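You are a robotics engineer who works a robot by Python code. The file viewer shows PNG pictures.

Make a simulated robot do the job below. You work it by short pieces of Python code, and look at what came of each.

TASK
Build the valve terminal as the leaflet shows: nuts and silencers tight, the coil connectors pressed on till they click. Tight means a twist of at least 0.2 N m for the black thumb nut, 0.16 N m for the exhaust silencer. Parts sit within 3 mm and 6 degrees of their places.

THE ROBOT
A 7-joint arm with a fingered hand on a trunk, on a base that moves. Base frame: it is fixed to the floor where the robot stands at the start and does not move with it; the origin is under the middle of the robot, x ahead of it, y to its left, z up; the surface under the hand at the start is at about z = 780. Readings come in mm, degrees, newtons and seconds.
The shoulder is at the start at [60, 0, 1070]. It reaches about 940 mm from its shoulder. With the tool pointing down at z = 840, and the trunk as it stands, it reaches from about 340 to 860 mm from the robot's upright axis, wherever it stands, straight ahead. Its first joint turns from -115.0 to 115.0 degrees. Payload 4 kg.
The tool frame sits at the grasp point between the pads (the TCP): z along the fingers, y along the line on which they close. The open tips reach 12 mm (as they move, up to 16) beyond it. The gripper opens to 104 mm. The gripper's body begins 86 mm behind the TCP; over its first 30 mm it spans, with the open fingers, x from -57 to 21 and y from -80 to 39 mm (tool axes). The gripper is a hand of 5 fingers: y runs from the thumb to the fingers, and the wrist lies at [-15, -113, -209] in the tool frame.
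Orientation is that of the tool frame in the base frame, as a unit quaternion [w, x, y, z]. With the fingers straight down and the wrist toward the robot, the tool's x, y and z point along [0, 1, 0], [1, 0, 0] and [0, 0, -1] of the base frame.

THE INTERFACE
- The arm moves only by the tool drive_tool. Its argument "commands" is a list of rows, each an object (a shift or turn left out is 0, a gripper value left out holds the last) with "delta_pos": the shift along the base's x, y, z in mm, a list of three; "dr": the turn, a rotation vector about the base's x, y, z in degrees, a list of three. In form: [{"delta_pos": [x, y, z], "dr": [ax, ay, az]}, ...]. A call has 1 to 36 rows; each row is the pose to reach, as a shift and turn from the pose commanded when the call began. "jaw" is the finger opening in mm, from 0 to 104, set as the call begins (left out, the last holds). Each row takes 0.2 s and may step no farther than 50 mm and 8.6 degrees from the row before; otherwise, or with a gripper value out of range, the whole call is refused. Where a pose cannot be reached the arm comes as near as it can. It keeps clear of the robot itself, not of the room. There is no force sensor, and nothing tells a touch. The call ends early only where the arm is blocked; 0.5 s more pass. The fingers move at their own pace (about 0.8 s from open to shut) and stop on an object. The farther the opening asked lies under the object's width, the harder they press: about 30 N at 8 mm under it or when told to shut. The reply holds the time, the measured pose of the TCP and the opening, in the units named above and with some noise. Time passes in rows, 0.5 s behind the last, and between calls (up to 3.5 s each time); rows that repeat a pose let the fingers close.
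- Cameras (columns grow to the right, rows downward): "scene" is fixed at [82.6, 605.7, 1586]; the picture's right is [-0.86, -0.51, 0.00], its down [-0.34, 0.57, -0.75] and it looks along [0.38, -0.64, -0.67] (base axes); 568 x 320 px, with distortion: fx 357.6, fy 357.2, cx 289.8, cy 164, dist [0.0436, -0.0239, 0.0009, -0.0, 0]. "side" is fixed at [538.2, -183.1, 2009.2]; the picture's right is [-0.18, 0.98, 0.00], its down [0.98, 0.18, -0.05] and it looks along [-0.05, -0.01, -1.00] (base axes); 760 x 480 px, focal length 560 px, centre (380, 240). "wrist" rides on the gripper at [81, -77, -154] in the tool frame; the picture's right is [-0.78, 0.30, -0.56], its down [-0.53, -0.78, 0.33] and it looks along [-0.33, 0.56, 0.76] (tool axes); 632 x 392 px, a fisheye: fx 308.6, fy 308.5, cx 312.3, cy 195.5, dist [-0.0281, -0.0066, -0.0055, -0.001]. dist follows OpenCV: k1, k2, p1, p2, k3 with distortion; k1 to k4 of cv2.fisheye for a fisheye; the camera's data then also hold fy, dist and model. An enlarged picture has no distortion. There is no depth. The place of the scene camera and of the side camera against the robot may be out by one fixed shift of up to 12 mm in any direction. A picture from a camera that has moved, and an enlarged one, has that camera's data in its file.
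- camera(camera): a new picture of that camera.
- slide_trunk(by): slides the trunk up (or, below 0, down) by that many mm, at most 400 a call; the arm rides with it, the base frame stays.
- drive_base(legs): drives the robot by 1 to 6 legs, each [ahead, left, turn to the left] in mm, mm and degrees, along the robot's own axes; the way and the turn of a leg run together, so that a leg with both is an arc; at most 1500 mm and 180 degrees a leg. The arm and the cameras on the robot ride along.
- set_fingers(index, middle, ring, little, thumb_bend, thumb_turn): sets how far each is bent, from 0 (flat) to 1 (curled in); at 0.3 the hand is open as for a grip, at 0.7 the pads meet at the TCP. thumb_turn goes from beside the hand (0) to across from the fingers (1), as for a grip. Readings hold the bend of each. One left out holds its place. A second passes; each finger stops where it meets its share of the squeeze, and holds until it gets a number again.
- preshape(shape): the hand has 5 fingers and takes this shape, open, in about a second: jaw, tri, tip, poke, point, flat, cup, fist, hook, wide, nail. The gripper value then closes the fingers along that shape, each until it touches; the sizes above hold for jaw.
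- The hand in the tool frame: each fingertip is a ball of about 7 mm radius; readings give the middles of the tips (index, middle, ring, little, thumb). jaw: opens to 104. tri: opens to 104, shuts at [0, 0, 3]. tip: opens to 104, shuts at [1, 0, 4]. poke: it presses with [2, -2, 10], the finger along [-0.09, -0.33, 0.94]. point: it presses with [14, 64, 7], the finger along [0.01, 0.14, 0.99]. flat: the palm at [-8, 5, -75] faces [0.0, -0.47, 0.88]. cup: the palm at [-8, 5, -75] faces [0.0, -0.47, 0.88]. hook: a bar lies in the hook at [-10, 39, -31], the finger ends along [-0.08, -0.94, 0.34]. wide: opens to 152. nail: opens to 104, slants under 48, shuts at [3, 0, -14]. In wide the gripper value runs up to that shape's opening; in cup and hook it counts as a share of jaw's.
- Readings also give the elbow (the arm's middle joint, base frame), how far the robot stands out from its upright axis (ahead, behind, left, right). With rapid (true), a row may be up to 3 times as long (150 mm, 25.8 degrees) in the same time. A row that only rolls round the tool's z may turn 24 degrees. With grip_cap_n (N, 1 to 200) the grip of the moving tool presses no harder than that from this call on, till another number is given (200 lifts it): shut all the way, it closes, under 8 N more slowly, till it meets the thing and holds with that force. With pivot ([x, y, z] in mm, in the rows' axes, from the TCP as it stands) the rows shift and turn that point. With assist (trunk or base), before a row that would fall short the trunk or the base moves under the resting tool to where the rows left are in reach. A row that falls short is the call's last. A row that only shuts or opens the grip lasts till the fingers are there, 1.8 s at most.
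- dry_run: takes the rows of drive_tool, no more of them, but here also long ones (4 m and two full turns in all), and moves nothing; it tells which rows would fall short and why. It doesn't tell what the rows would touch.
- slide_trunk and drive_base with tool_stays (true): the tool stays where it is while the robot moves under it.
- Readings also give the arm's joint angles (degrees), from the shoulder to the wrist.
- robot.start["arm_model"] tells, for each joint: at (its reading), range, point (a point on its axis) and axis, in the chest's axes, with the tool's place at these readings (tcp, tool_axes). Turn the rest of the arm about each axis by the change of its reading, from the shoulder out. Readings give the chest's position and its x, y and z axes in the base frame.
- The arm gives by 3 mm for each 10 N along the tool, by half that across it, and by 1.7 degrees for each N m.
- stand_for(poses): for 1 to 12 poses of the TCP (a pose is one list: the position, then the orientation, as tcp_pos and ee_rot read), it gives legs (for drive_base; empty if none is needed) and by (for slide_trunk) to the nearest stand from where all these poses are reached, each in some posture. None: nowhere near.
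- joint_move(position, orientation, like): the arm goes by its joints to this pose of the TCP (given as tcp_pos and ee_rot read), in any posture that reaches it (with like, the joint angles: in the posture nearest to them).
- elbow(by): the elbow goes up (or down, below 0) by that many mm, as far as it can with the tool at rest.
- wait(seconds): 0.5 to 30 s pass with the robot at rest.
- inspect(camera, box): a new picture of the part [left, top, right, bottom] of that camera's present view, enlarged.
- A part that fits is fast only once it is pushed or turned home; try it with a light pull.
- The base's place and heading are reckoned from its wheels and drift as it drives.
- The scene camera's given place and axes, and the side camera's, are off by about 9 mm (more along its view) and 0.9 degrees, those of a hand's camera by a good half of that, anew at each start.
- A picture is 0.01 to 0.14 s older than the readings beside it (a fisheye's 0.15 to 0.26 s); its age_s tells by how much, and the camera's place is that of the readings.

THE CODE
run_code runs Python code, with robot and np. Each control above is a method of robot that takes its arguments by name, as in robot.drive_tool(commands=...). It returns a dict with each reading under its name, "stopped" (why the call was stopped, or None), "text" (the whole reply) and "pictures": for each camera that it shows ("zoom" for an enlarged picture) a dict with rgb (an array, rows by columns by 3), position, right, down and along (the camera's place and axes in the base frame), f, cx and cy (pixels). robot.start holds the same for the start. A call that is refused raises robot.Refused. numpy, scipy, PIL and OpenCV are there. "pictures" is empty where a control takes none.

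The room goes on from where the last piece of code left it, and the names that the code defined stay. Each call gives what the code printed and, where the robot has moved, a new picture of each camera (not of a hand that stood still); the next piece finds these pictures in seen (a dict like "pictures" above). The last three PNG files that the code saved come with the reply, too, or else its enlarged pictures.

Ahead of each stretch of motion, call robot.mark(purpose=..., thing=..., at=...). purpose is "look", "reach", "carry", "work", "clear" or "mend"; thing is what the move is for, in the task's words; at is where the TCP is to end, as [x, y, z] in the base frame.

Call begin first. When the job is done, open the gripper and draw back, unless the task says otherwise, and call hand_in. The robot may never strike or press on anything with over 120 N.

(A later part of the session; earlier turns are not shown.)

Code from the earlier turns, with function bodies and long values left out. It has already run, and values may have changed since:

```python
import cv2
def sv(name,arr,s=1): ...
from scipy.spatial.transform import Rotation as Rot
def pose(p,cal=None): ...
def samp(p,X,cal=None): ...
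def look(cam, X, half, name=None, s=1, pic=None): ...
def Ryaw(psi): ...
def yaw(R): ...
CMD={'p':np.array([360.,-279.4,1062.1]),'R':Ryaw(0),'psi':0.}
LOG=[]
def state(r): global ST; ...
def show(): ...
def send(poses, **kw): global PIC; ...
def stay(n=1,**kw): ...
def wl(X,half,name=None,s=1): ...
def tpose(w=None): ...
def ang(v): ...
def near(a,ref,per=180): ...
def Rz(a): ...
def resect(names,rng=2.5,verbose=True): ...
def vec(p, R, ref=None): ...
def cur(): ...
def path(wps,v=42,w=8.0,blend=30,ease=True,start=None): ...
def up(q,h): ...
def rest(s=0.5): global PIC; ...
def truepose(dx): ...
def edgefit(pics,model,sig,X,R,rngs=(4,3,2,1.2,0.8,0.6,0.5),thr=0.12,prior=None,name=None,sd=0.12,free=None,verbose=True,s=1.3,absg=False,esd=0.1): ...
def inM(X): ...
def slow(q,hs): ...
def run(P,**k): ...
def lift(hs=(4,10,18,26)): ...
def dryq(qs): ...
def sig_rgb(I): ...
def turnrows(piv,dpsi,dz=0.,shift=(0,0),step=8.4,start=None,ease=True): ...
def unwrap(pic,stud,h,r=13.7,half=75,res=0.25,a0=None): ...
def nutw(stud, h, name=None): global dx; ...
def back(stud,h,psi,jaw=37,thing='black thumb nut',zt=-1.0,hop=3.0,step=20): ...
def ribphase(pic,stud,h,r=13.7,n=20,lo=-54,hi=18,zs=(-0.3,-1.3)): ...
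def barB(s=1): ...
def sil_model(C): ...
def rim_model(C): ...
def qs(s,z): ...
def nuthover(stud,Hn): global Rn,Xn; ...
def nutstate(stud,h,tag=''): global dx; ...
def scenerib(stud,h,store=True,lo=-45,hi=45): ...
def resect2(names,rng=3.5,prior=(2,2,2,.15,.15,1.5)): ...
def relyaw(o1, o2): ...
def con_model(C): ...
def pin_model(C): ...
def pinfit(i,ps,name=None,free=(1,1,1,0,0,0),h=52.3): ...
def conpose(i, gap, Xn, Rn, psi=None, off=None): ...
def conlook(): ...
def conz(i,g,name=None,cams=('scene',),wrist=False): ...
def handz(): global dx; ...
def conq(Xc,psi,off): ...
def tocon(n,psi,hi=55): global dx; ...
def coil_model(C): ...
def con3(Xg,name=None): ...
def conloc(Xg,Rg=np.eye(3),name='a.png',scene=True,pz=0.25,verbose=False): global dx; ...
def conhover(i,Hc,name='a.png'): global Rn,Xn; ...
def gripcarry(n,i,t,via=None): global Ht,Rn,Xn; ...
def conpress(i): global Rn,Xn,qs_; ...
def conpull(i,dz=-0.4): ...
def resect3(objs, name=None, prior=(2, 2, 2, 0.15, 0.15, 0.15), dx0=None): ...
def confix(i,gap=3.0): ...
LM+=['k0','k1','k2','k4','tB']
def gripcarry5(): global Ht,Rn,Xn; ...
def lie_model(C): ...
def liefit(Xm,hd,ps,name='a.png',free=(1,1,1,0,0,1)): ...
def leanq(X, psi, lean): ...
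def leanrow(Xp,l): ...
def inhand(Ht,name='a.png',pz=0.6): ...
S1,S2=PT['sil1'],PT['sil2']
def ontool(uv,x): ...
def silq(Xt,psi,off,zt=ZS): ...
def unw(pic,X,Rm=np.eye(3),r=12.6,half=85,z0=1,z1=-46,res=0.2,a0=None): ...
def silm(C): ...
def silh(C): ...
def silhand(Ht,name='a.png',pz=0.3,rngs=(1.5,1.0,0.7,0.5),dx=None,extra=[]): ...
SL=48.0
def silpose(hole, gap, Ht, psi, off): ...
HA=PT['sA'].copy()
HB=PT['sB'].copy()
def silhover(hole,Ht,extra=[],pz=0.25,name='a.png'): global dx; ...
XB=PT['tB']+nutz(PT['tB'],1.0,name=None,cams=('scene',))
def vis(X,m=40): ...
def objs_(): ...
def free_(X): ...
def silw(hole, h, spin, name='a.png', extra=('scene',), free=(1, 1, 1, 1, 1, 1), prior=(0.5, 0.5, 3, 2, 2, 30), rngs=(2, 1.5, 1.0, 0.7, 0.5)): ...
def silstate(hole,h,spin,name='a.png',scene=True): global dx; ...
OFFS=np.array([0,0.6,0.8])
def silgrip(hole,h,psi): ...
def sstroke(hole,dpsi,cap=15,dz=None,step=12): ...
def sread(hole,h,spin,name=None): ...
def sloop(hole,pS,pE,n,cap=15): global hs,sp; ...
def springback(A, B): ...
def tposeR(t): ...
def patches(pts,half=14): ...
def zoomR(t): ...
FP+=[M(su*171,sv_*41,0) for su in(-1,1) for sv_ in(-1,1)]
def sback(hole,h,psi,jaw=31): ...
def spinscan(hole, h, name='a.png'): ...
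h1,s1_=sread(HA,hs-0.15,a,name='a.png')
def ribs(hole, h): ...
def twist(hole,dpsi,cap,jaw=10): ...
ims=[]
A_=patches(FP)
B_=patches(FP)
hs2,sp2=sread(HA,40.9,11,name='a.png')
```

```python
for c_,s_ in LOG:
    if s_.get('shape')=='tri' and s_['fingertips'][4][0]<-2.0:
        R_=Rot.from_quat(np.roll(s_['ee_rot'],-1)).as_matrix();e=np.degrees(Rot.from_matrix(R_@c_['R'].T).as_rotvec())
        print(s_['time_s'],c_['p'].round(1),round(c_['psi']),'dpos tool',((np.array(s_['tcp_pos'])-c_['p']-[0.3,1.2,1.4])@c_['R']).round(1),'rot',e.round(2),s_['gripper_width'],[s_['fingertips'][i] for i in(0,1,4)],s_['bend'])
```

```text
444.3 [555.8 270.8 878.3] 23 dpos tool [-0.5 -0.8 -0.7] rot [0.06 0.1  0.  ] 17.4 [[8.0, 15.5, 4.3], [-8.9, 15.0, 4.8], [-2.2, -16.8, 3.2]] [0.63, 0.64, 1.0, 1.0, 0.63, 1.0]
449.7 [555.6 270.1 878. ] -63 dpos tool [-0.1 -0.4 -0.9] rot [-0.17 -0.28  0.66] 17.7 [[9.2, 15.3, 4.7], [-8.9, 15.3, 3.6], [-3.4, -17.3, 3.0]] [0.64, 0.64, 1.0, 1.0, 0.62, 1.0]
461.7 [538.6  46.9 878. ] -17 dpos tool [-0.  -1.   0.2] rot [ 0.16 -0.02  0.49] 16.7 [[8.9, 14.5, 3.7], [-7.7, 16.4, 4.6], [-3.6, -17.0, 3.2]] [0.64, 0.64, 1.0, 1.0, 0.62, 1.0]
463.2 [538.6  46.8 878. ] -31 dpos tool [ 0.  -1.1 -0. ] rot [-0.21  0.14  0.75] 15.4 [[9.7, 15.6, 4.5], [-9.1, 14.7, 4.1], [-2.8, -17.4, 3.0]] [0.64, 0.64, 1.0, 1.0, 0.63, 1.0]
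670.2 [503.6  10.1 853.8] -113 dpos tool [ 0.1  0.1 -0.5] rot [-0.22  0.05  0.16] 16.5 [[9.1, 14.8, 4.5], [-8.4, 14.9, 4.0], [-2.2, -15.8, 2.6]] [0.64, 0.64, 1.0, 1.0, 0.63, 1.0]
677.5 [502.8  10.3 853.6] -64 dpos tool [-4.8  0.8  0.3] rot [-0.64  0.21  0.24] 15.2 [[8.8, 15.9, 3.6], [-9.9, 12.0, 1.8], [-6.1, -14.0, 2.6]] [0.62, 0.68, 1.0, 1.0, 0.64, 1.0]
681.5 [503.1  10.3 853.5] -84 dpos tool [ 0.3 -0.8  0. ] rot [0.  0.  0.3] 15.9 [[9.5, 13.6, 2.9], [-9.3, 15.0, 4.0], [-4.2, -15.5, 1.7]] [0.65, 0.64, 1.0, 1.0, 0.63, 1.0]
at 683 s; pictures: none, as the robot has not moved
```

```python
ims=[];twist(HA,-26,32,jaw=0);r1=ribs(HA,41.0);A_=patches(FP)
wl(HA+[0,0,25],35,'b.png');sv('c.png',look('scene',HA+[0,0,25],32)['rgb'],1.5)
robot.mark(purpose='clear',thing='exhaust silencer',at=[float(v) for v in CMD['p']])
stay(1,jaw=31);B_=patches(FP);x=springback(A_,B_);r2=ribs(HA,41.0);sv('a.png',np.vstack(ims))
print('shift in tool',(-x[:3]@CMD['R']).round(2))
```

```text
t 686.1 stopped None cmd [503.5  10.1 853.4] -110.0 tcp [503.6  12.9 853.5] err [0.1 2.8 0.1] [-0.32  0.17  0.3 ] w 12.6 q [-16.9, 44.2, -2.7, 93.0, 149.7, -68.7, -38.1]
   tips [11.9, 13.6, 4.0] [-2.7, -13.5, 1.5] bend [0.64, 0.7, 1.0, 1.0, 0.63, 1.0]
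[[11.9, 13.6, 4.0], [-13.0, 7.9, 2.8], [-26.0, -4.9, -66.2], [-37.0, -4.8, -70.9], [-2.7, -13.5, 1.5]]
rib 8.6 amp 3.81
t 687.6 stopped None cmd [503.5  10.1 853.4] -110.0 tcp [504.6  11.6 854.8] err [1.1 1.5 1.4] [-0.23  0.04  0.08] w 30.3 q [-16.7, 44.2, -2.8, 92.8, 149.8, -68.8, -38.1]
   tips [9.1, 22.9, 3.6] [-0.2, -24.0, 3.1] bend [0.58, 0.58, 0.95, 0.96, 0.59, 1.0]
skip [692.  52. 792.] 0.40909716
5 patches; motion [ 0.42 -1.27  0.64  0.05 -0.06 -0.29] sd [0.05 0.02 0.09 0.02 0.03 0.01] -> N m 0.17
rib 9.0 amp 3.56
shift in tool [-0.83 -1.05  0.64]
at 688 s; pictures: scene, wrist, side, b.png, c.png, a.png
```

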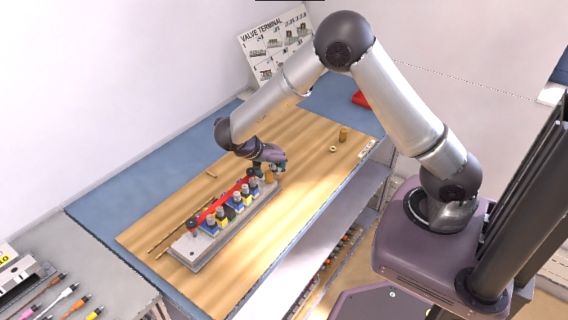

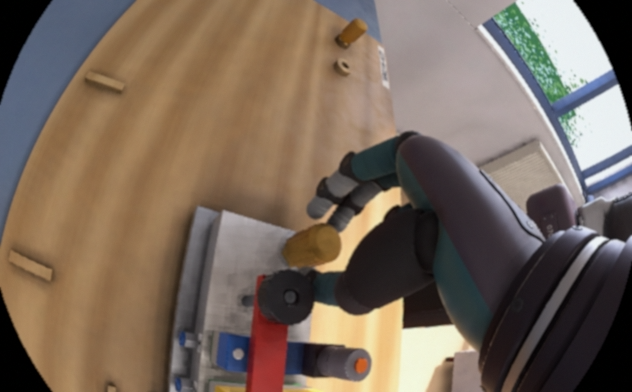

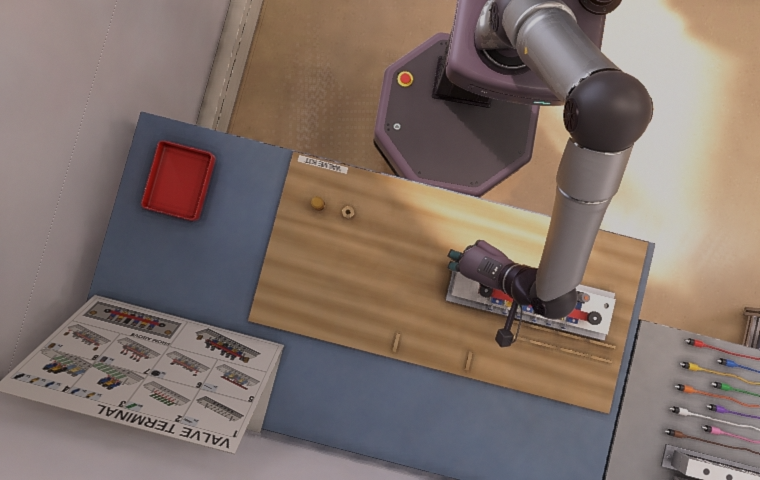

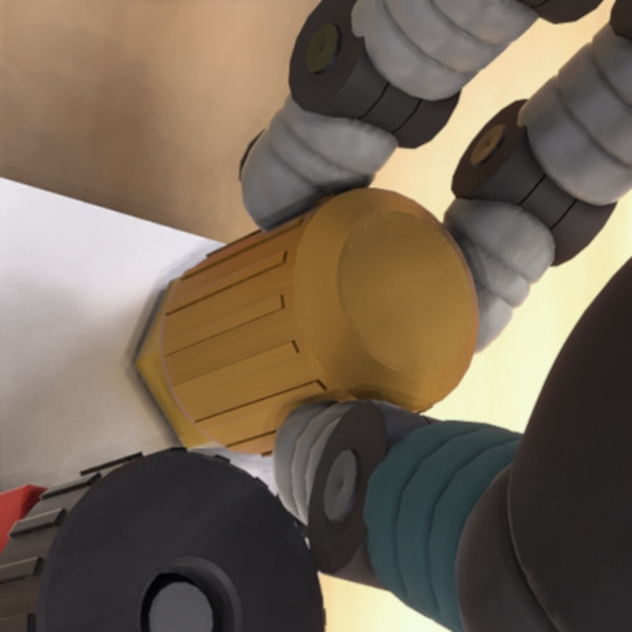

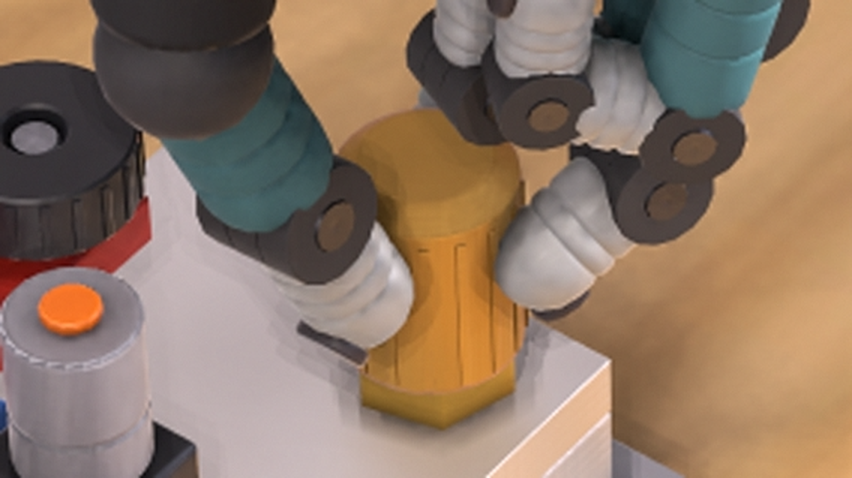

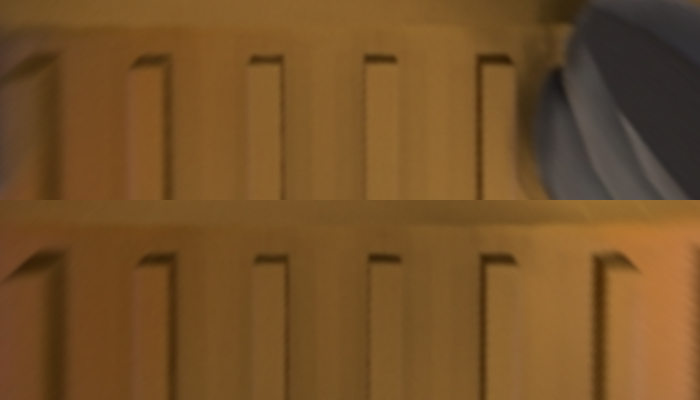

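```python
s_=look('scene',HA+[0,0,19],28)
im=unw(s_,HA+[0,0,40.9],r=12.3,half=80,z0=-22,z1=-46);C=pose(s_)[0]-HA;a0=np.degrees(np.arctan2(C[1],C[0]))
for a in range(50,210,10): x_=int((a-a0+80)/0.2);cv2.putText(im,str(a),(x_-12,14),0,0.4,(255,255,255));im[18:26,max(min(x_,799),0)]=255
sv('b.png',im,1.5)
a=spinscan(HA,40.9);print(a);sread(HA,40.9,a,name='a.png')
```

```text
4.0
silencer top [ 0.    0.   40.78] tilt [0. 0.] spin 10.3
at 688 s; pictures: b.png, a.png
```

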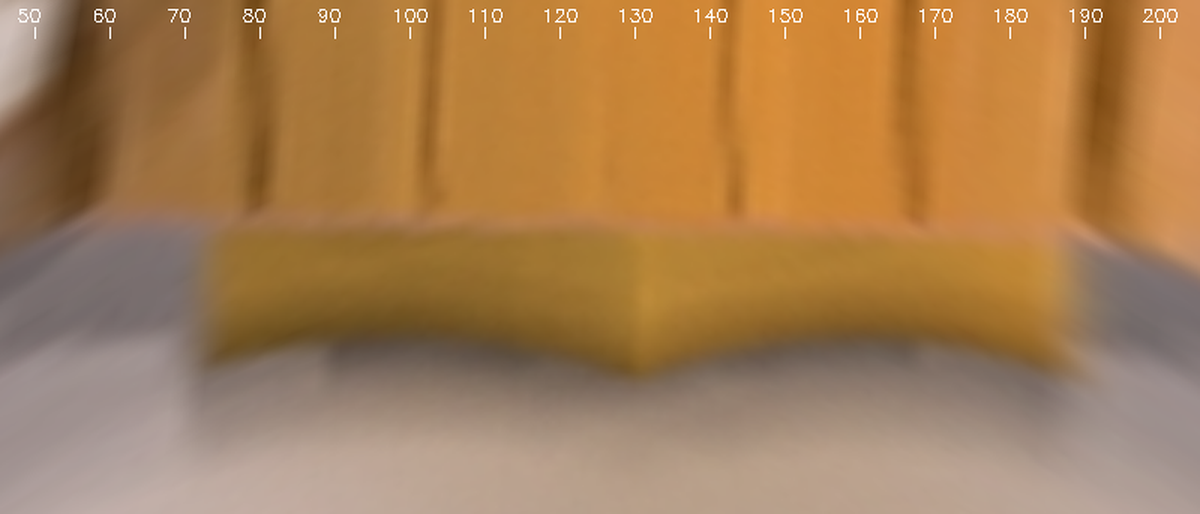

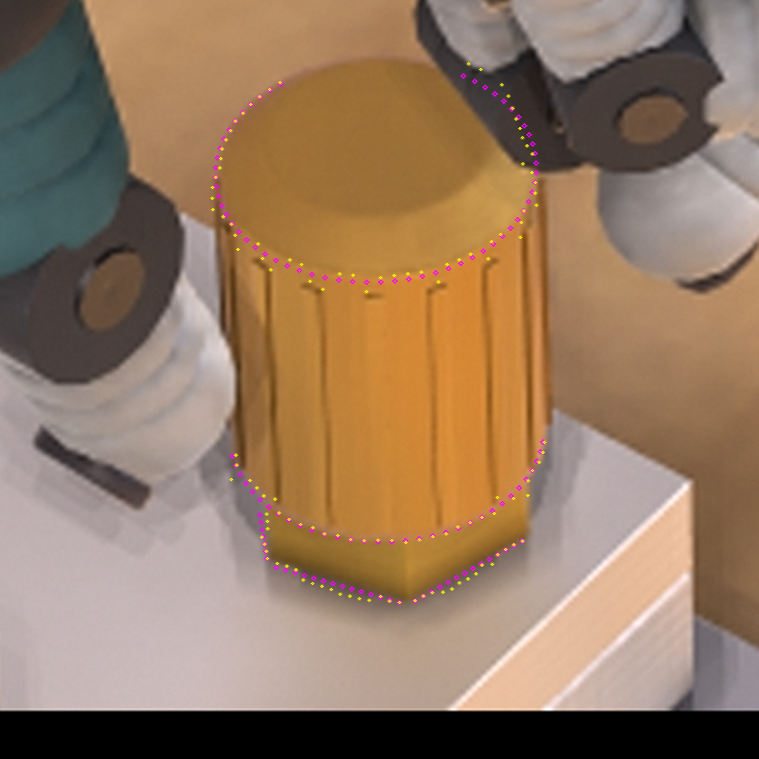

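```python
def offgrip(hole,h,psi,ox,jaw=36):
    q=silgrip(hole,h,psi);q[:3]+=Ryaw(psi)@[ox,0,0]
    P=path([q],w=8.2)
    robot.mark(purpose='work',thing='exhaust silencer (open and turn back for the next stroke)',at=[float(v) for v in q[:3]])
    send(P,jaw=jaw)
def tighten(hole,dpsi,cap,jaw,rel=33):
    global ims
    ims=[];twist(hole,dpsi,cap,jaw=jaw);r1=ribs(hole,40.9);A_=patches(FP)
    wl(hole+[0,0,25],35,'b.png')
    robot.mark(purpose='clear',thing='exhaust silencer',at=[float(v) for v in CMD['p']])
    stay(1,jaw=rel);B_=patches(FP);x=springback(A_,B_);r2=ribs(hole,40.9)
    print('shift in tool',(-x[:3]@CMD['R']).round(2),'turn in tool',(-x[3:]@CMD['R']).round(2));return x
offgrip(HA,40.9,-78,2.5);show()
x=tighten(HA,-24,25,9,rel=36)
sread(HA,40.9,10,name='a.png')
```

```text
t 689.6 stopped None cmd [505.5  10.9 853.9] -78.0 tcp [505.   11.7 854.8] err [-0.5  0.8  0.9] [0.   0.   0.17] w 33.6 q [-17.3, 37.7, -1.3, 105.8, 131.1, -51.4, -49.2]
   tips [8.9, 25.3, 3.8] [-0.2, -25.5, 2.9] bend [0.56, 0.56, 0.95, 0.96, 0.57, 1.0]
t 692.3 stopped None cmd [505.9   9.7 853.8] -102.0 tcp [506.9  11.9 855. ] err [1.  2.2 1.2] [ 0.1  -0.13  0.41] w 14.7 q [-16.5, 42.5, -1.7, 95.8, 145.0, -64.6, -41.4]
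   tips [9.5, 12.1, 3.0] [-4.4, -16.1, 2.1] bend [0.68, 0.62, 1.0, 1.0, 0.63, 1.0]
[[9.5, 12.1, 3.0], [-6.7, 17.0, 4.7], [-26.5, -4.5, -65.4], [-37.1, -4.8, -70.6], [-4.4, -16.1, 2.1]]
rib 8.3 amp 3.64
t 693.8 stopped None cmd [505.9   9.7 853.8] -102.0 tcp [506.8  10.2 855.7] err [0.9 0.5 1.9] [ 0.23 -0.02  0.07] w 38.2 q [-16.3, 42.5, -1.7, 95.7, 145.3, -64.9, -41.4]
   tips [8.1, 24.5, 4.0] [-0.3, -26.3, 3.1] bend [0.56, 0.56, 0.96, 0.97, 0.55, 1.0]
9 patches; motion [-1.79 -0.83  0.9   0.05  0.28 -0.38] sd [0.04 0.02 0.09 0.02 0.04 0.01] -> N m 0.22
rib 6.9 amp 3.38
shift in tool [ 1.58 -1.18  0.9 ] turn in tool [ 0.01  0.29 -0.38]
silencer top [ 0.    0.   40.83] tilt [0. 0.] spin 8.9
at 694 s; pictures: scene, wrist, side, b.png, a.png
```

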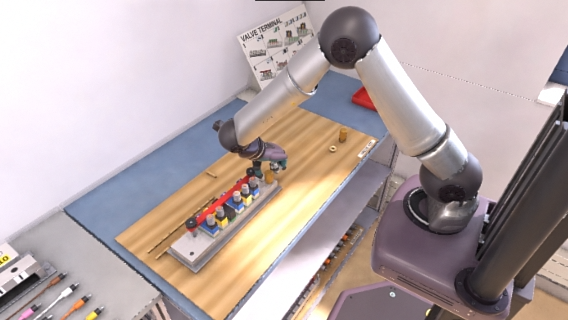

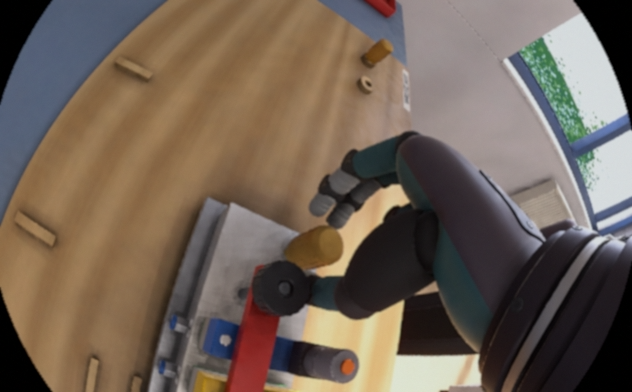

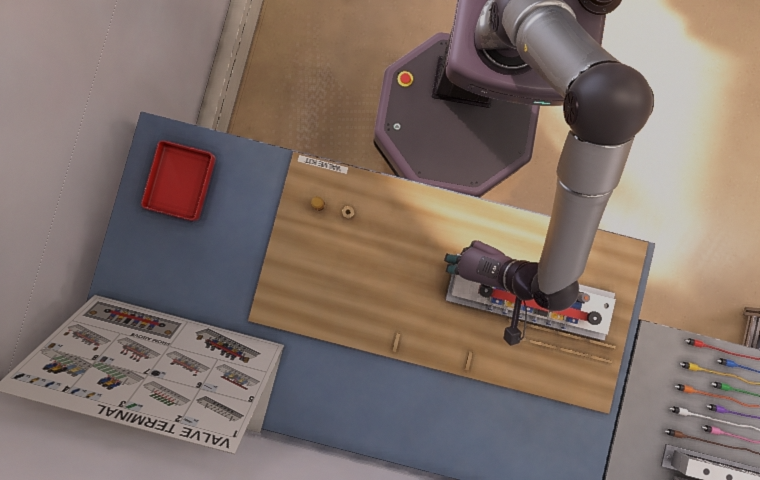

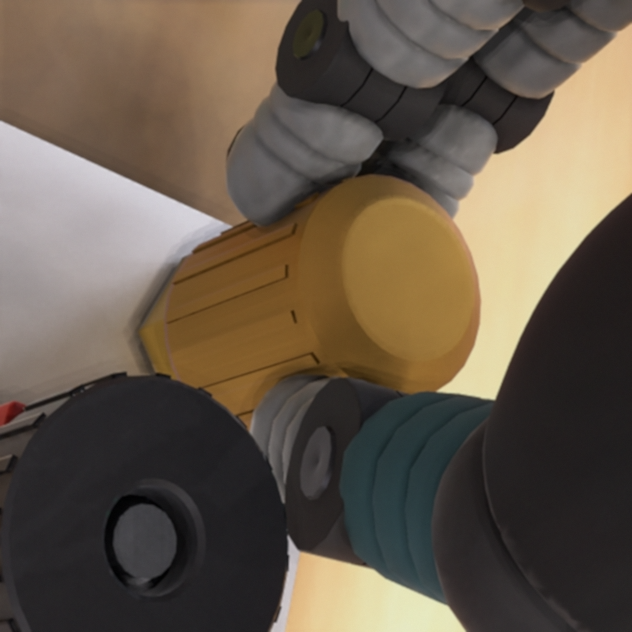

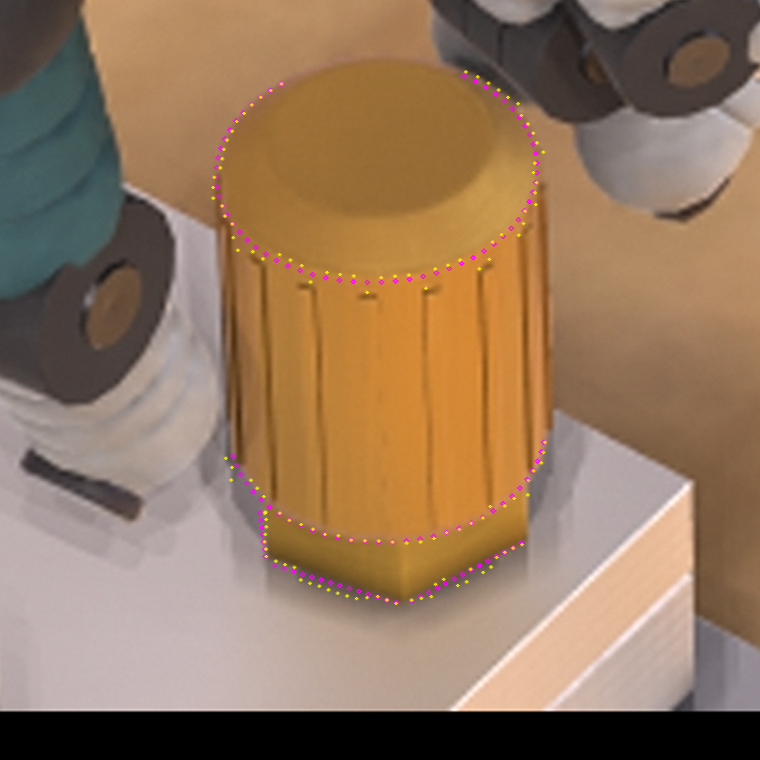

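```python
XSA=HA+[0,0,40.85]
psiP=-5
q=silq(S2,psiP,np.array([0.5,0.6,0.0]));c=cur()
e=up(c,30);m=up(c,48);m[:2]+=(q-c)[:2]*0.05;m[3]+=5
m2=up(q,48);m2[3]-=6
_=dryq([e,m,m2,q,up(q,60),[470,0,925,50],[*(HB+[0,0,60]),104],[*(HB+[0,0,34]),104],[*(HB+[0,0,34]),50],[*(HB+[0,0,34]),-16]])
robot.mark(purpose='clear',thing='exhaust silencer',at=[float(v) for v in e[:3]])
P=slow(c,(5,15,30))
robot.mark(purpose='reach',thing='exhaust silencer',at=[float(v) for v in q[:3]])
P+=path([m,m2,q],start=e,blend=30);run(P+[P[-1]],jaw=39,grip_cap_n=20)
print(ST['fingertips'],ST['elbow'])
w2=wl(S2-[0,0,20],30);s2=look('scene',S2-[0,0,22],28)
X_,_=edgefit([w2],silm,sig_rgb,S2+(tpose()[0]-CMD['p']-[0.5,0.6,0]),np.eye(3),rngs=(2,1.2,0.8,0.6),thr=0.012,free=(1,1,0,0,0,0),esd=0.05,name='a.png')
p,R=tpose();t=(X_-p)@R;print('top in tool',t.round(2));sv('b.png',s2['rgb'],1.5)
```

```text
would fall short: row 7, 8, 9 (row 7: joint 6, 7 at its end (1 is at the shoulder); short by 88.0 mm and 83.0 degrees; another posture of the arm reaches the last pose; with assist the robot looks for a place from which the rows are in reach)

t 699.1 stopped None cmd [ 414.9 -322.2  828.6] -5.0 tcp [ 414.7 -321.3  830.7] err [-0.2  0.9  2.1] [ 0.08  0.08 -0.11] w 39.9 q [85.5, 48.1, 40.4, 109.1, 8.4, 8.3, -64.7]
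   tips [8.0, 26.2, 4.1] [0.2, -26.6, 2.8] bend [0.55, 0.55, 0.95, 0.96, 0.54, 1.0]
[[8.0, 26.2, 4.1], [-8.2, 28.2, 3.9], [-24.8, -6.6, -54.7], [-36.9, -7.3, -61.8], [0.2, -26.6, 2.8]] [79.7, -258.4, 1305.3]
fit [('wrist', 94, 96, 0.074)] e [0.01] sd [0.05 0.05]
top in tool [ 1.63  1.93 -8.5 ]
at 699 s; pictures: scene, wrist, side, a.png, b.png
```

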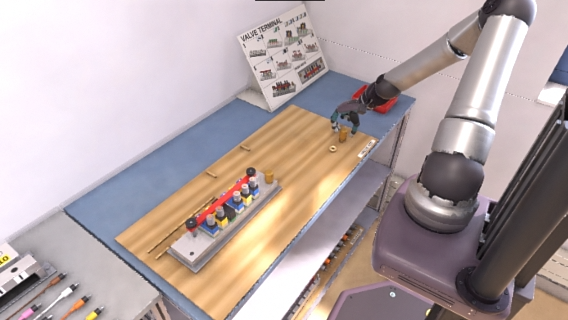

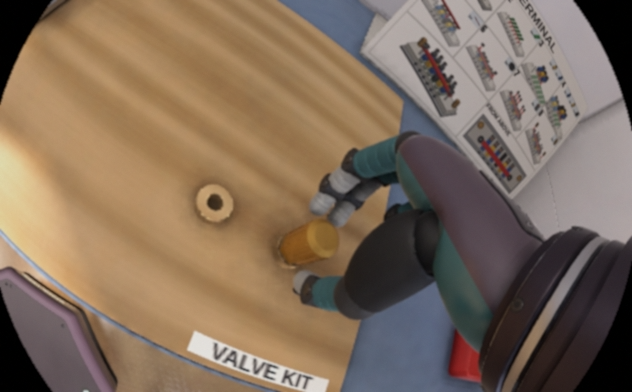

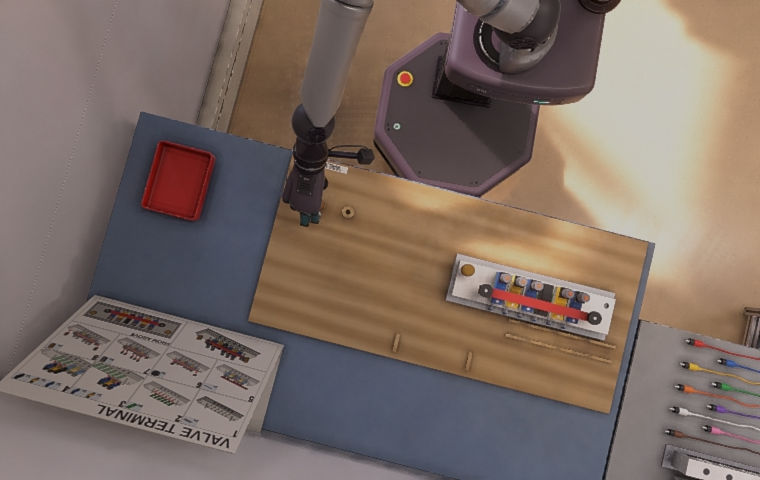

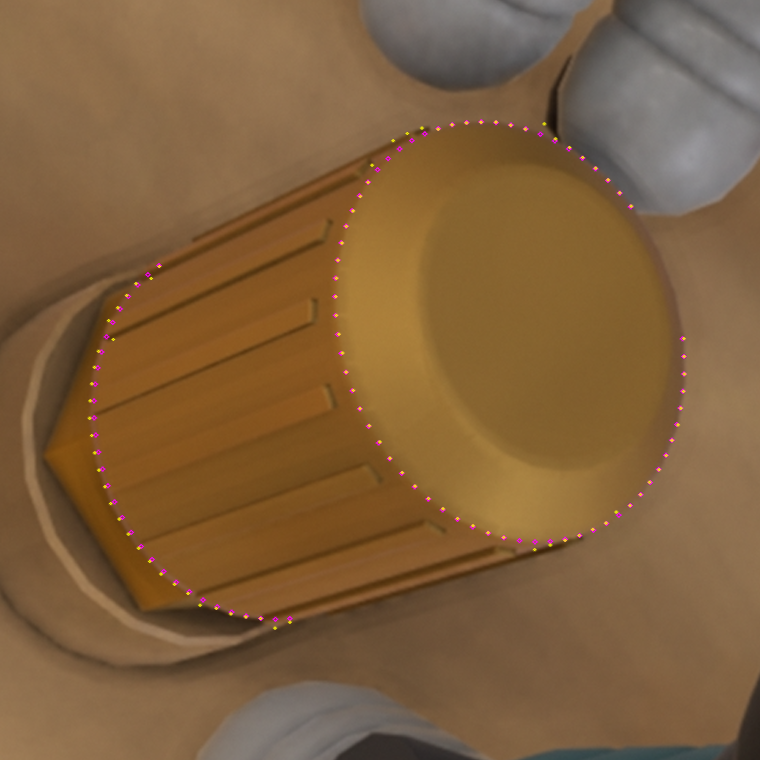

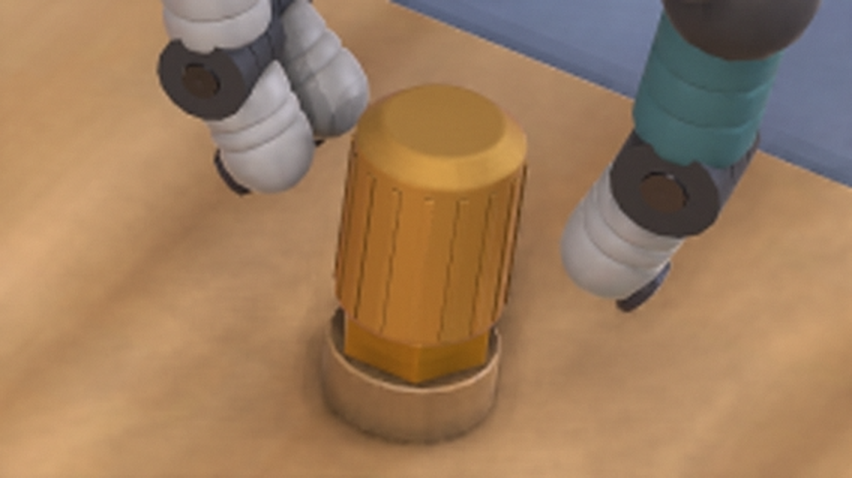

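```python
c=cur();hb=lambda h,ps:[*(HB+[0,0,h]),ps]
tail=[hb(34,104),hb(34,60),hb(34,20),hb(34,-16)]
for name,r in [('late',[up(c,60),[440,0,925,-5],[470,200,925,20],hb(90,60),hb(60,104)]),
               ('later',[up(c,60),[440,0,925,-5],[470,200,925,-5],hb(90,10),hb(60,104)]),
               ('early',[up(c,60),[425,-200,915,40],[440,0,925,80],[470,200,925,100],hb(60,104)]),
               ('even',[up(c,60),[430,-160,915,22],[450,0,925,48],[475,160,925,75],hb(60,104)]),
               ('neg',[up(c,60),[430,-160,915,-20],[450,0,925,-20],[475,160,925,0],hb(90,50),hb(60,104)])]:
    print(name);_=dryq(r+tail)
for c_,s_ in LOG:
    if np.linalg.norm(c_['p'][:2]-XB[:2])<5 and c_['psi']>90: print(s_['time_s'],round(c_['psi']),s_['joint angles'],s_['elbow'])
print([(j['range']) for j in robot.start['arm_model']['joints']] if 'joints' in robot.start['arm_model'] else robot.start['arm_model'])
```

```text
late
every row is in reach

later
every row is in reach

early
every row is in reach

even
every row is in reach

neg
every row is in reach

355.6 136 [-3.0, 63.9, 37.3, 54.6, 1.3, 81.6, -110.5] [374.3, 16.0, 1222.5]
375.3 136 [-2.8, 63.4, 36.9, 55.5, 1.9, 80.9, -111.0] [372.4, 15.7, 1225.4]
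377.3 136 [-1.3, 63.0, 37.4, 58.1, 2.0, 78.1, -112.9] [370.6, 8.7, 1229.3]
378.7 136 [-1.5, 63.5, 37.3, 57.9, 1.9, 77.7, -113.0] [373.1, 8.1, 1228.3]
392.8 148 [-3.2, 70.1, 45.9, 48.8, -10.2, 89.3, -115.5] [390.9, 18.4, 1189.2]
404.7 148 [-11.0, 65.2, 23.6, 48.6, 9.0, 89.2, -124.4] [373.2, 58.9, 1213.9]
416.4 148 [-13.0, 64.7, 18.6, 48.5, 13.3, 89.7, -126.2] [367.2, 68.2, 1217.4]
427.9 148 [-14.4, 64.5, 15.1, 48.3, 16.1, 90.3, -127.6] [365.9, 78.4, 1216.9]
440.2 148 [-15.2, 64.3, 13.0, 48.6, 17.9, 90.0, -128.5] [365.1, 80.5, 1219.6]
{'at': [55.35, 4.86, -2.31, 109.8, 40.92, 51.31, -79.96], 'range': [[-112.0, 112.0], [-18.0, 155.0], [-147.0, 147.0], [2.0, 152.0], [-164.0, 164.0], [-115.0, 115.0], [-172.0, 172.0]], 'point': [[59.5, 0.1, -99.9], [59.4, 0.1, 0.1], [64.4, -7.2, 104.8], [76.1, -24.3, 348.9], [130.4, -110.4, 302.2], [245.9, -293.3, 203.0], [288.1, -293.3, 147.1]], 'axis': [[0.0005, -0.0001, -1.0], [0.8227, 0.5685, 0.0004], [0.0476, -0.0696, 0.9964], [0.8449, 0.535, -0.003], [0.4852, -0.7687, -0.4168], [0.786, 0.1745, 0.5931], [0.6024, -0.0001, -0.7982]], 'slides': [False, False, False, False, False, False, False], 'tcp': [359.5, -278.3, -6.1], 'tool_axes': [[-0.0001, 1.0, -0.0002], [1.0, 0.0001, 0.0007], [0.0007, -0.0002, -1.0]]}
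at 699 s; pictures: scene, wrist, side
```

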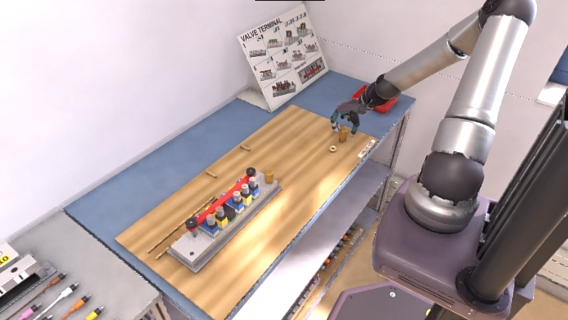

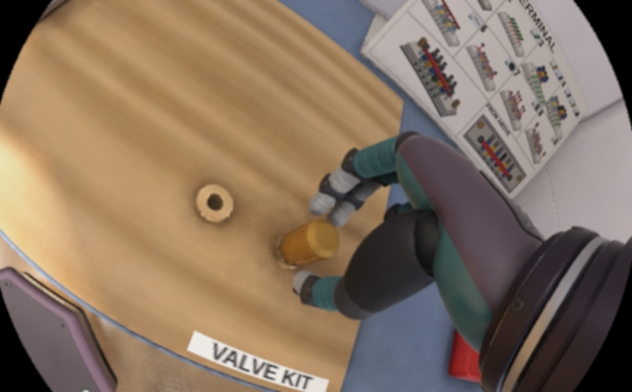

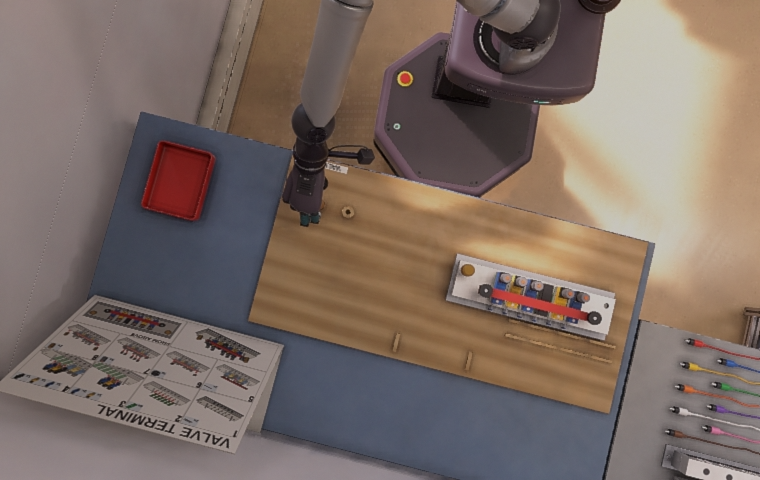

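```python
C_=pose(w2)[0]-X_;a0=np.degrees(np.arctan2(C_[1],C_[0]))
X2,R2=edgefit([w2],silh,sig_rgb,X_,Rz(a0-9),rngs=(1.5,1.0,0.7,0.5),thr=0.012,prior=np.array([3,3,.3,30,30,30]),esd=0.05,name='b.png');print(((X2-p)@R).round(2),np.degrees(R2[:2,2]).round(1),ang(R2[:,0]))
Ht=(np.array([-1.0,1.5,-8.8]),R.T@Rot.from_rotvec(R[:,0]*np.radians(-1.5)).as_matrix()@R2)
q=cur();q[:3]+=CMD['R']@[2.0,0.7,0]
robot.mark(purpose='reach',thing='exhaust silencer',at=[float(v) for v in q[:3]])
run(slow(q,(0,0)));stay(1,jaw=14,grip_cap_n=20);print(ST['fingertips'])
if 'sil2' in LM: LM.remove('sil2')
if ST['bend'][2]>0.975 and 14<ST['gripper_width']<22:
    robot.mark(purpose='carry',thing='exhaust silencer',at=[float(v) for v in HB+[0,0,44]])
    P,e=lift((2,6,12,18,21,22));run(P);print(ST['fingertips'])
Ht=silhand(Ht)
```

```text
fit [('wrist', 127, 129, 0.046)] e [0.] sd [0.15 0.17 0.27 0.17 0.18 1.06]
[ 1.62  1.94 -8.54] [ 0.1 -0. ] 115.00684001474795
t 699.9 stopped None cmd [ 415.8 -320.3  828.6] -5.0 tcp [ 414.6 -319.2  831.1] err [-1.2  1.1  2.5] [ 0.08  0.08 -0.11] w 39.9 q [85.3, 48.0, 40.4, 109.4, 8.5, 8.0, -64.6]
   tips [8.0, 26.2, 4.1] [0.2, -26.6, 2.8] bend [0.55, 0.55, 0.95, 0.96, 0.54, 1.0]
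t 701.2 stopped None cmd [ 415.8 -320.3  828.6] -5.0 tcp [ 414.9 -319.1  831.2] err [-0.9  1.2  2.6] [ 0.08  0.08 -0.11] w 21.0 q [85.3, 48.0, 40.5, 109.5, 8.5, 7.9, -64.6]
   tips [8.2, 14.0, 2.5] [1.8, -11.4, 0.6] bend [0.66, 0.63, 0.99, 1.0, 0.63, 1.0]
[[8.2, 14.0, 2.5], [-9.1, 16.6, 3.7], [-24.9, -7.2, -61.8], [-36.5, -6.6, -66.7], [1.8, -11.4, 0.6]]
t 702.8 stopped None cmd [ 415.8 -320.3  850.6] -5.0 tcp [ 415.5 -318.9  851.3] err [-0.3  1.4  0.7] [ 0.08  0.08 -0.11] w 18.8 q [85.9, 44.6, 41.3, 109.6, 9.2, 10.6, -63.3]
   tips [8.2, 14.0, 2.5] [1.8, -11.4, 0.6] bend [0.66, 0.63, 1.0, 1.0, 0.63, 1.0]
[[8.2, 14.0, 2.5], [-9.5, 15.9, 4.5], [-24.7, -3.8, -64.9], [-35.8, -5.2, -70.4], [1.8, -11.4, 0.6]]
fit [('wrist', 118, 123, 0.081)] e [-0.01] sd [0.17 0.18 0.28 0.21 0.25 1.08]
top in tool [-2.31  3.65 -8.85] tip in tool [-0.03 -1.56 41.53] tilt [ 5.7 -3.1] spin 115.9
at 703 s; pictures: scene, wrist, side, b.png, a.png
```

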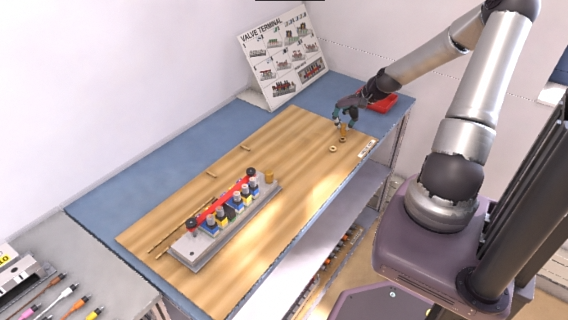

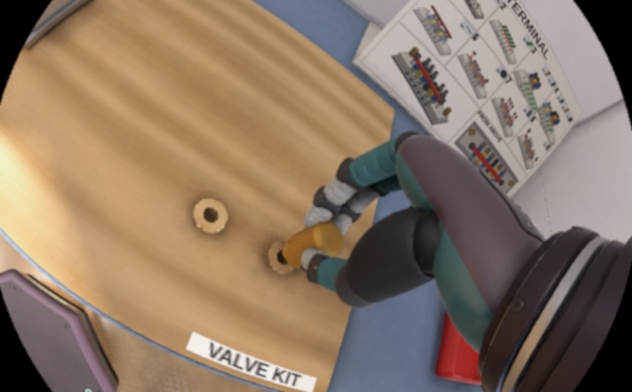

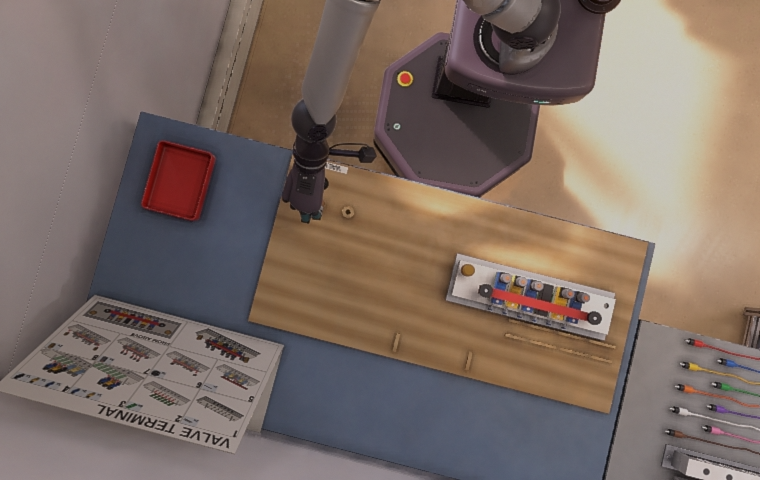

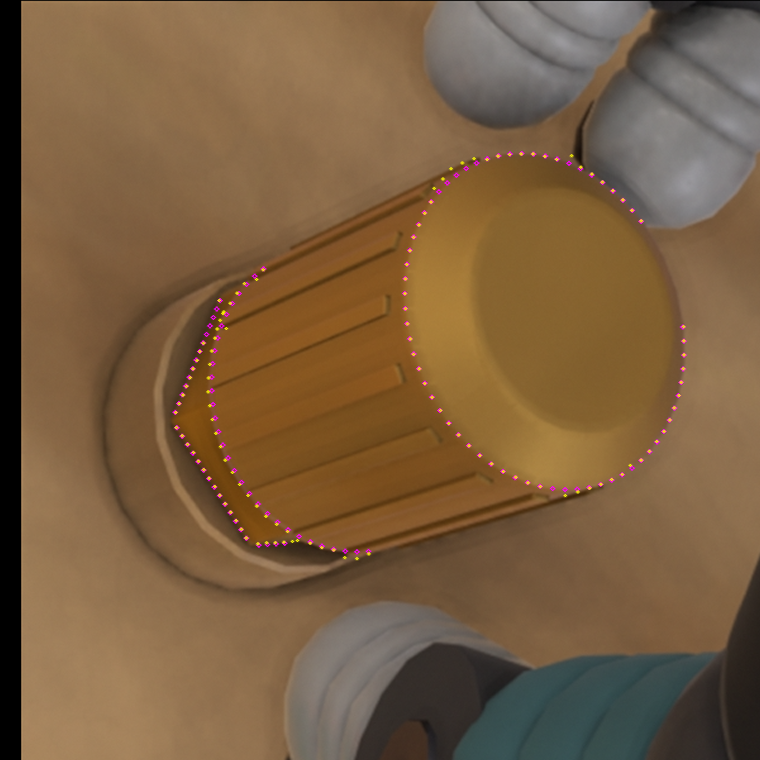

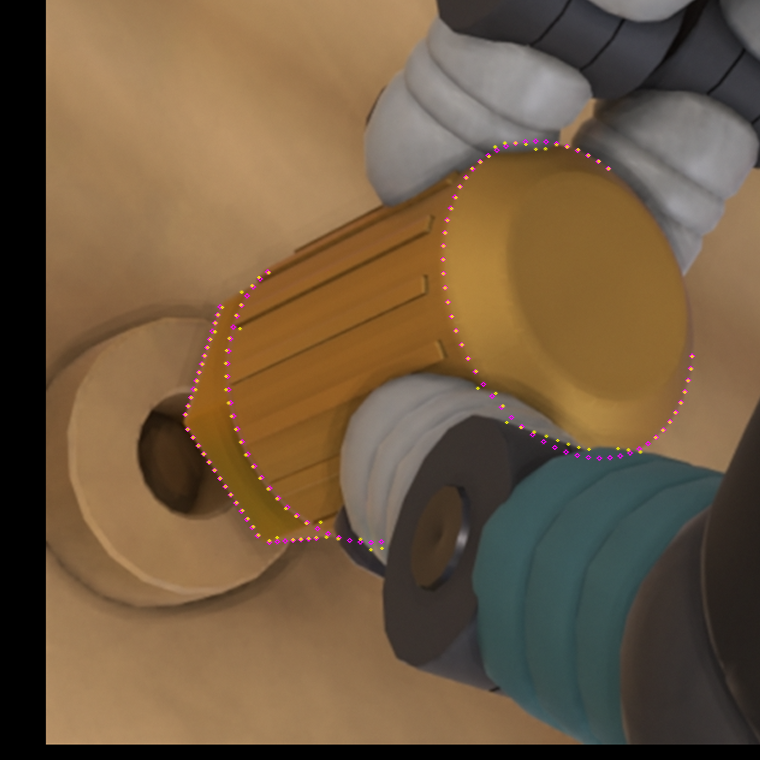

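```python
rest(2.0);print(ST['fingertips']);Ht=silhand(Ht)
sv('c.png',look('scene',CMD['p']-[0,0,12],40)['rgb'],1.6)
```

```text
t 704.8 stopped None cmd [ 415.8 -320.3  850.6] -5.0 tcp [ 415.6 -319.   851.3] err [-0.2  1.3  0.7] [ 0.08  0.08 -0.11] w 17.5 q [85.9, 44.6, 41.3, 109.6, 9.2, 10.6, -63.3]
   tips [9.0, 12.4, 3.1] [0.9, -13.0, 2.1] bend [0.66, 0.64, 1.0, 1.0, 0.64, 1.0]
[[9.0, 12.4, 3.1], [-9.5, 15.9, 4.5], [-24.8, -4.5, -66.0], [-35.8, -5.2, -70.4], [0.9, -13.0, 2.1]]
fit [('wrist', 120, 124, 0.063)] e [0.] sd [0.16 0.18 0.27 0.22 0.22 1.12]
top in tool [-1.83  2.2  -8.88] tip in tool [-1.12 -1.13 41.7 ] tilt [ 3.7 -1.1] spin 114.6
at 705 s; pictures: scene, wrist, side, a.png, c.png
```

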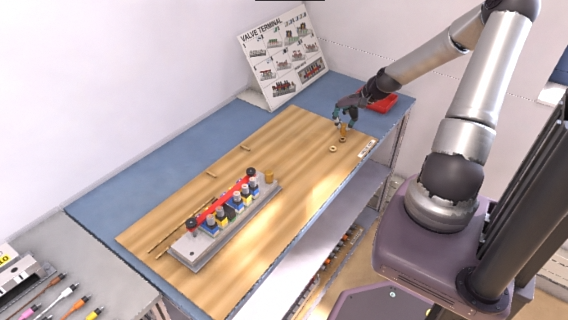

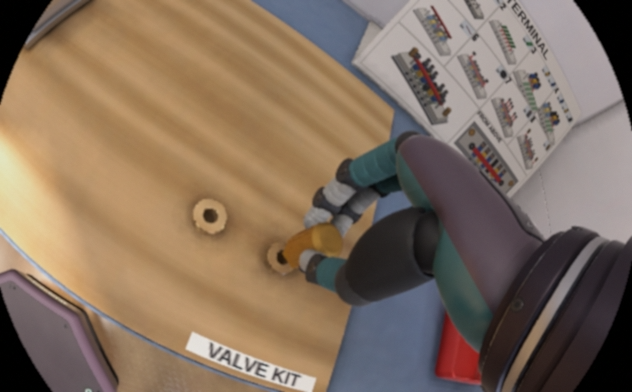

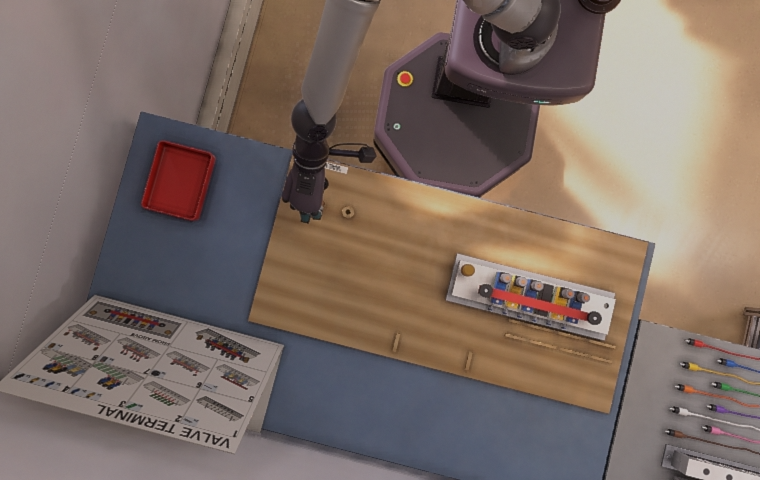

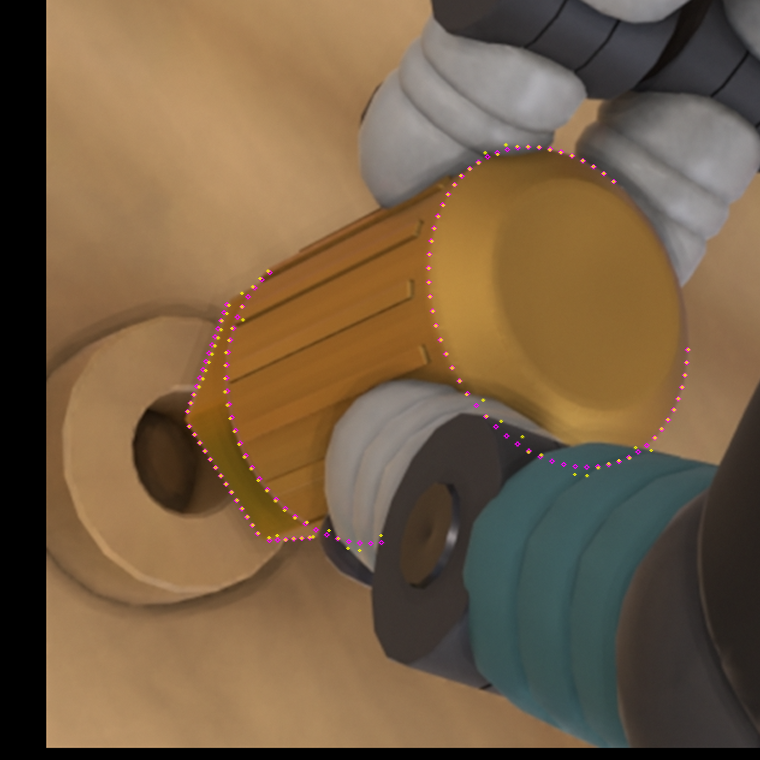

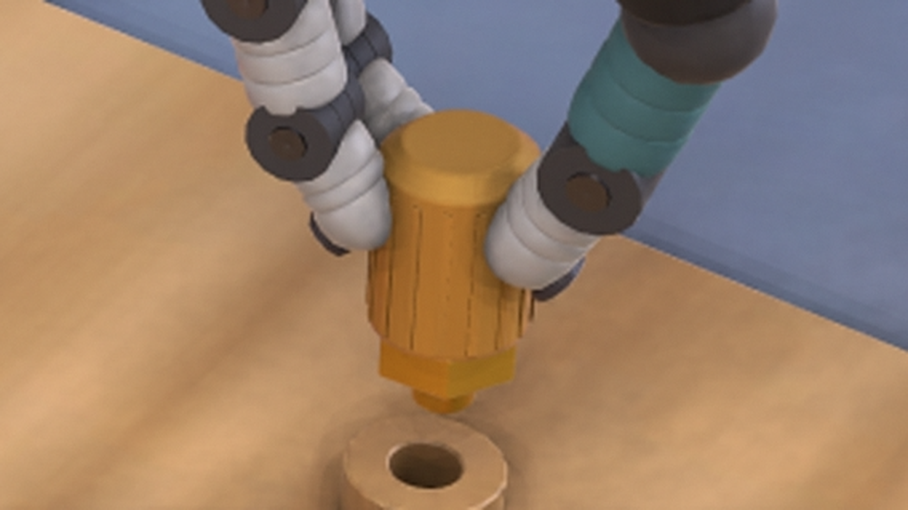

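```python
Hs=(np.array([-1.5,1.8,-8.88]),Rot.from_rotvec(0.25*np.cross(Ht[1][:,2],[0,0,-1.])).as_matrix()@Ht[1])
q=silpose(HB,4.5,Hs,104,np.array([-0.3,0.9,0.6]));print(q);c=cur()
W=[[420,-270,895,3,0,0],[440,0,915,45,0,0],[463,200,915,78,0,0],[490,305,900,96,q[4]*.7,q[5]*.7],up(q,18),q]
P=path(W,v=38,blend=40)
rr=dryq([vec(a,b,ref=s) for a,b,s in P]+[hb(34,104),hb(34,50),hb(34,-16)])
if 'every row' in rr['text']:
    robot.mark(purpose='carry',thing='exhaust silencer',at=[float(v) for v in q[:3]])
    run(P+[P[-1]]);print(ST['fingertips'],ST['elbow'])
    ob=objs_();print([inM(o[0]).round() for o in ob])
    dx=resect(LM,rng=3.5);p,R=truepose(dx);print('true-cmd',(p-CMD['p']).round(2))
    Ht=silhand(Hs,dx=dx);Xn=p+R@Ht[0];Rn=R@Ht[1];print('tip - hole',(Xn-Rn[:,2]*SL-HB).round(2))
    sv('b.png',np.hstack([wl(HB+[0,0,25],55)['rgb'],cv2.resize(look('scene',HB+[0,0,25],40)['rgb'],(1122,632))]))
```

```text
[525.64206292 310.80839603 865.31925056 104.           2.88166656   0.09879939]
every row is in reach

t 711.1 stopped None cmd [525.6 310.8 865.3] 104.0 tcp [525.4 310.6 867.5] err [-0.2 -0.2  2.2] [-0.22 -0.12  0.02] w 12.6 q [10.8, 65.3, 56.4, 78.6, -13.6, 46.5, -76.2]
   tips [8.5, 13.8, 4.6] [0.8, -15.5, 3.3] bend [0.64, 0.64, 0.98, 0.99, 0.66, 1.0]
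[[8.5, 13.8, 4.6], [-8.1, 14.3, 3.8], [-25.6, -6.2, -60.3], [-36.6, -6.7, -66.9], [0.8, -15.5, 3.3]] [372.7, -60.3, 1216.7]
[array([ 80., -23.,  72.])]
resect ['tB', 'k5'] true-reported [-1.33 -2.21 -0.95  0.02  0.01  0.04] rms 0.011
true-cmd [0.03 0.83 0.45]
fit [('wrist', 119, 126, 0.097)] e [-0.05] sd [0.15 0.22 0.28 0.22 0.21 1.12]
top in tool [-0.58  0.71 -8.8 ] tip in tool [-0.49 -2.99 41.77] tilt [-0.8  1.5] spin -135.0
tip - hole [ 0.41 -2.54  4.23]
at 711 s; pictures: scene, wrist, side, a.png, b.png
```

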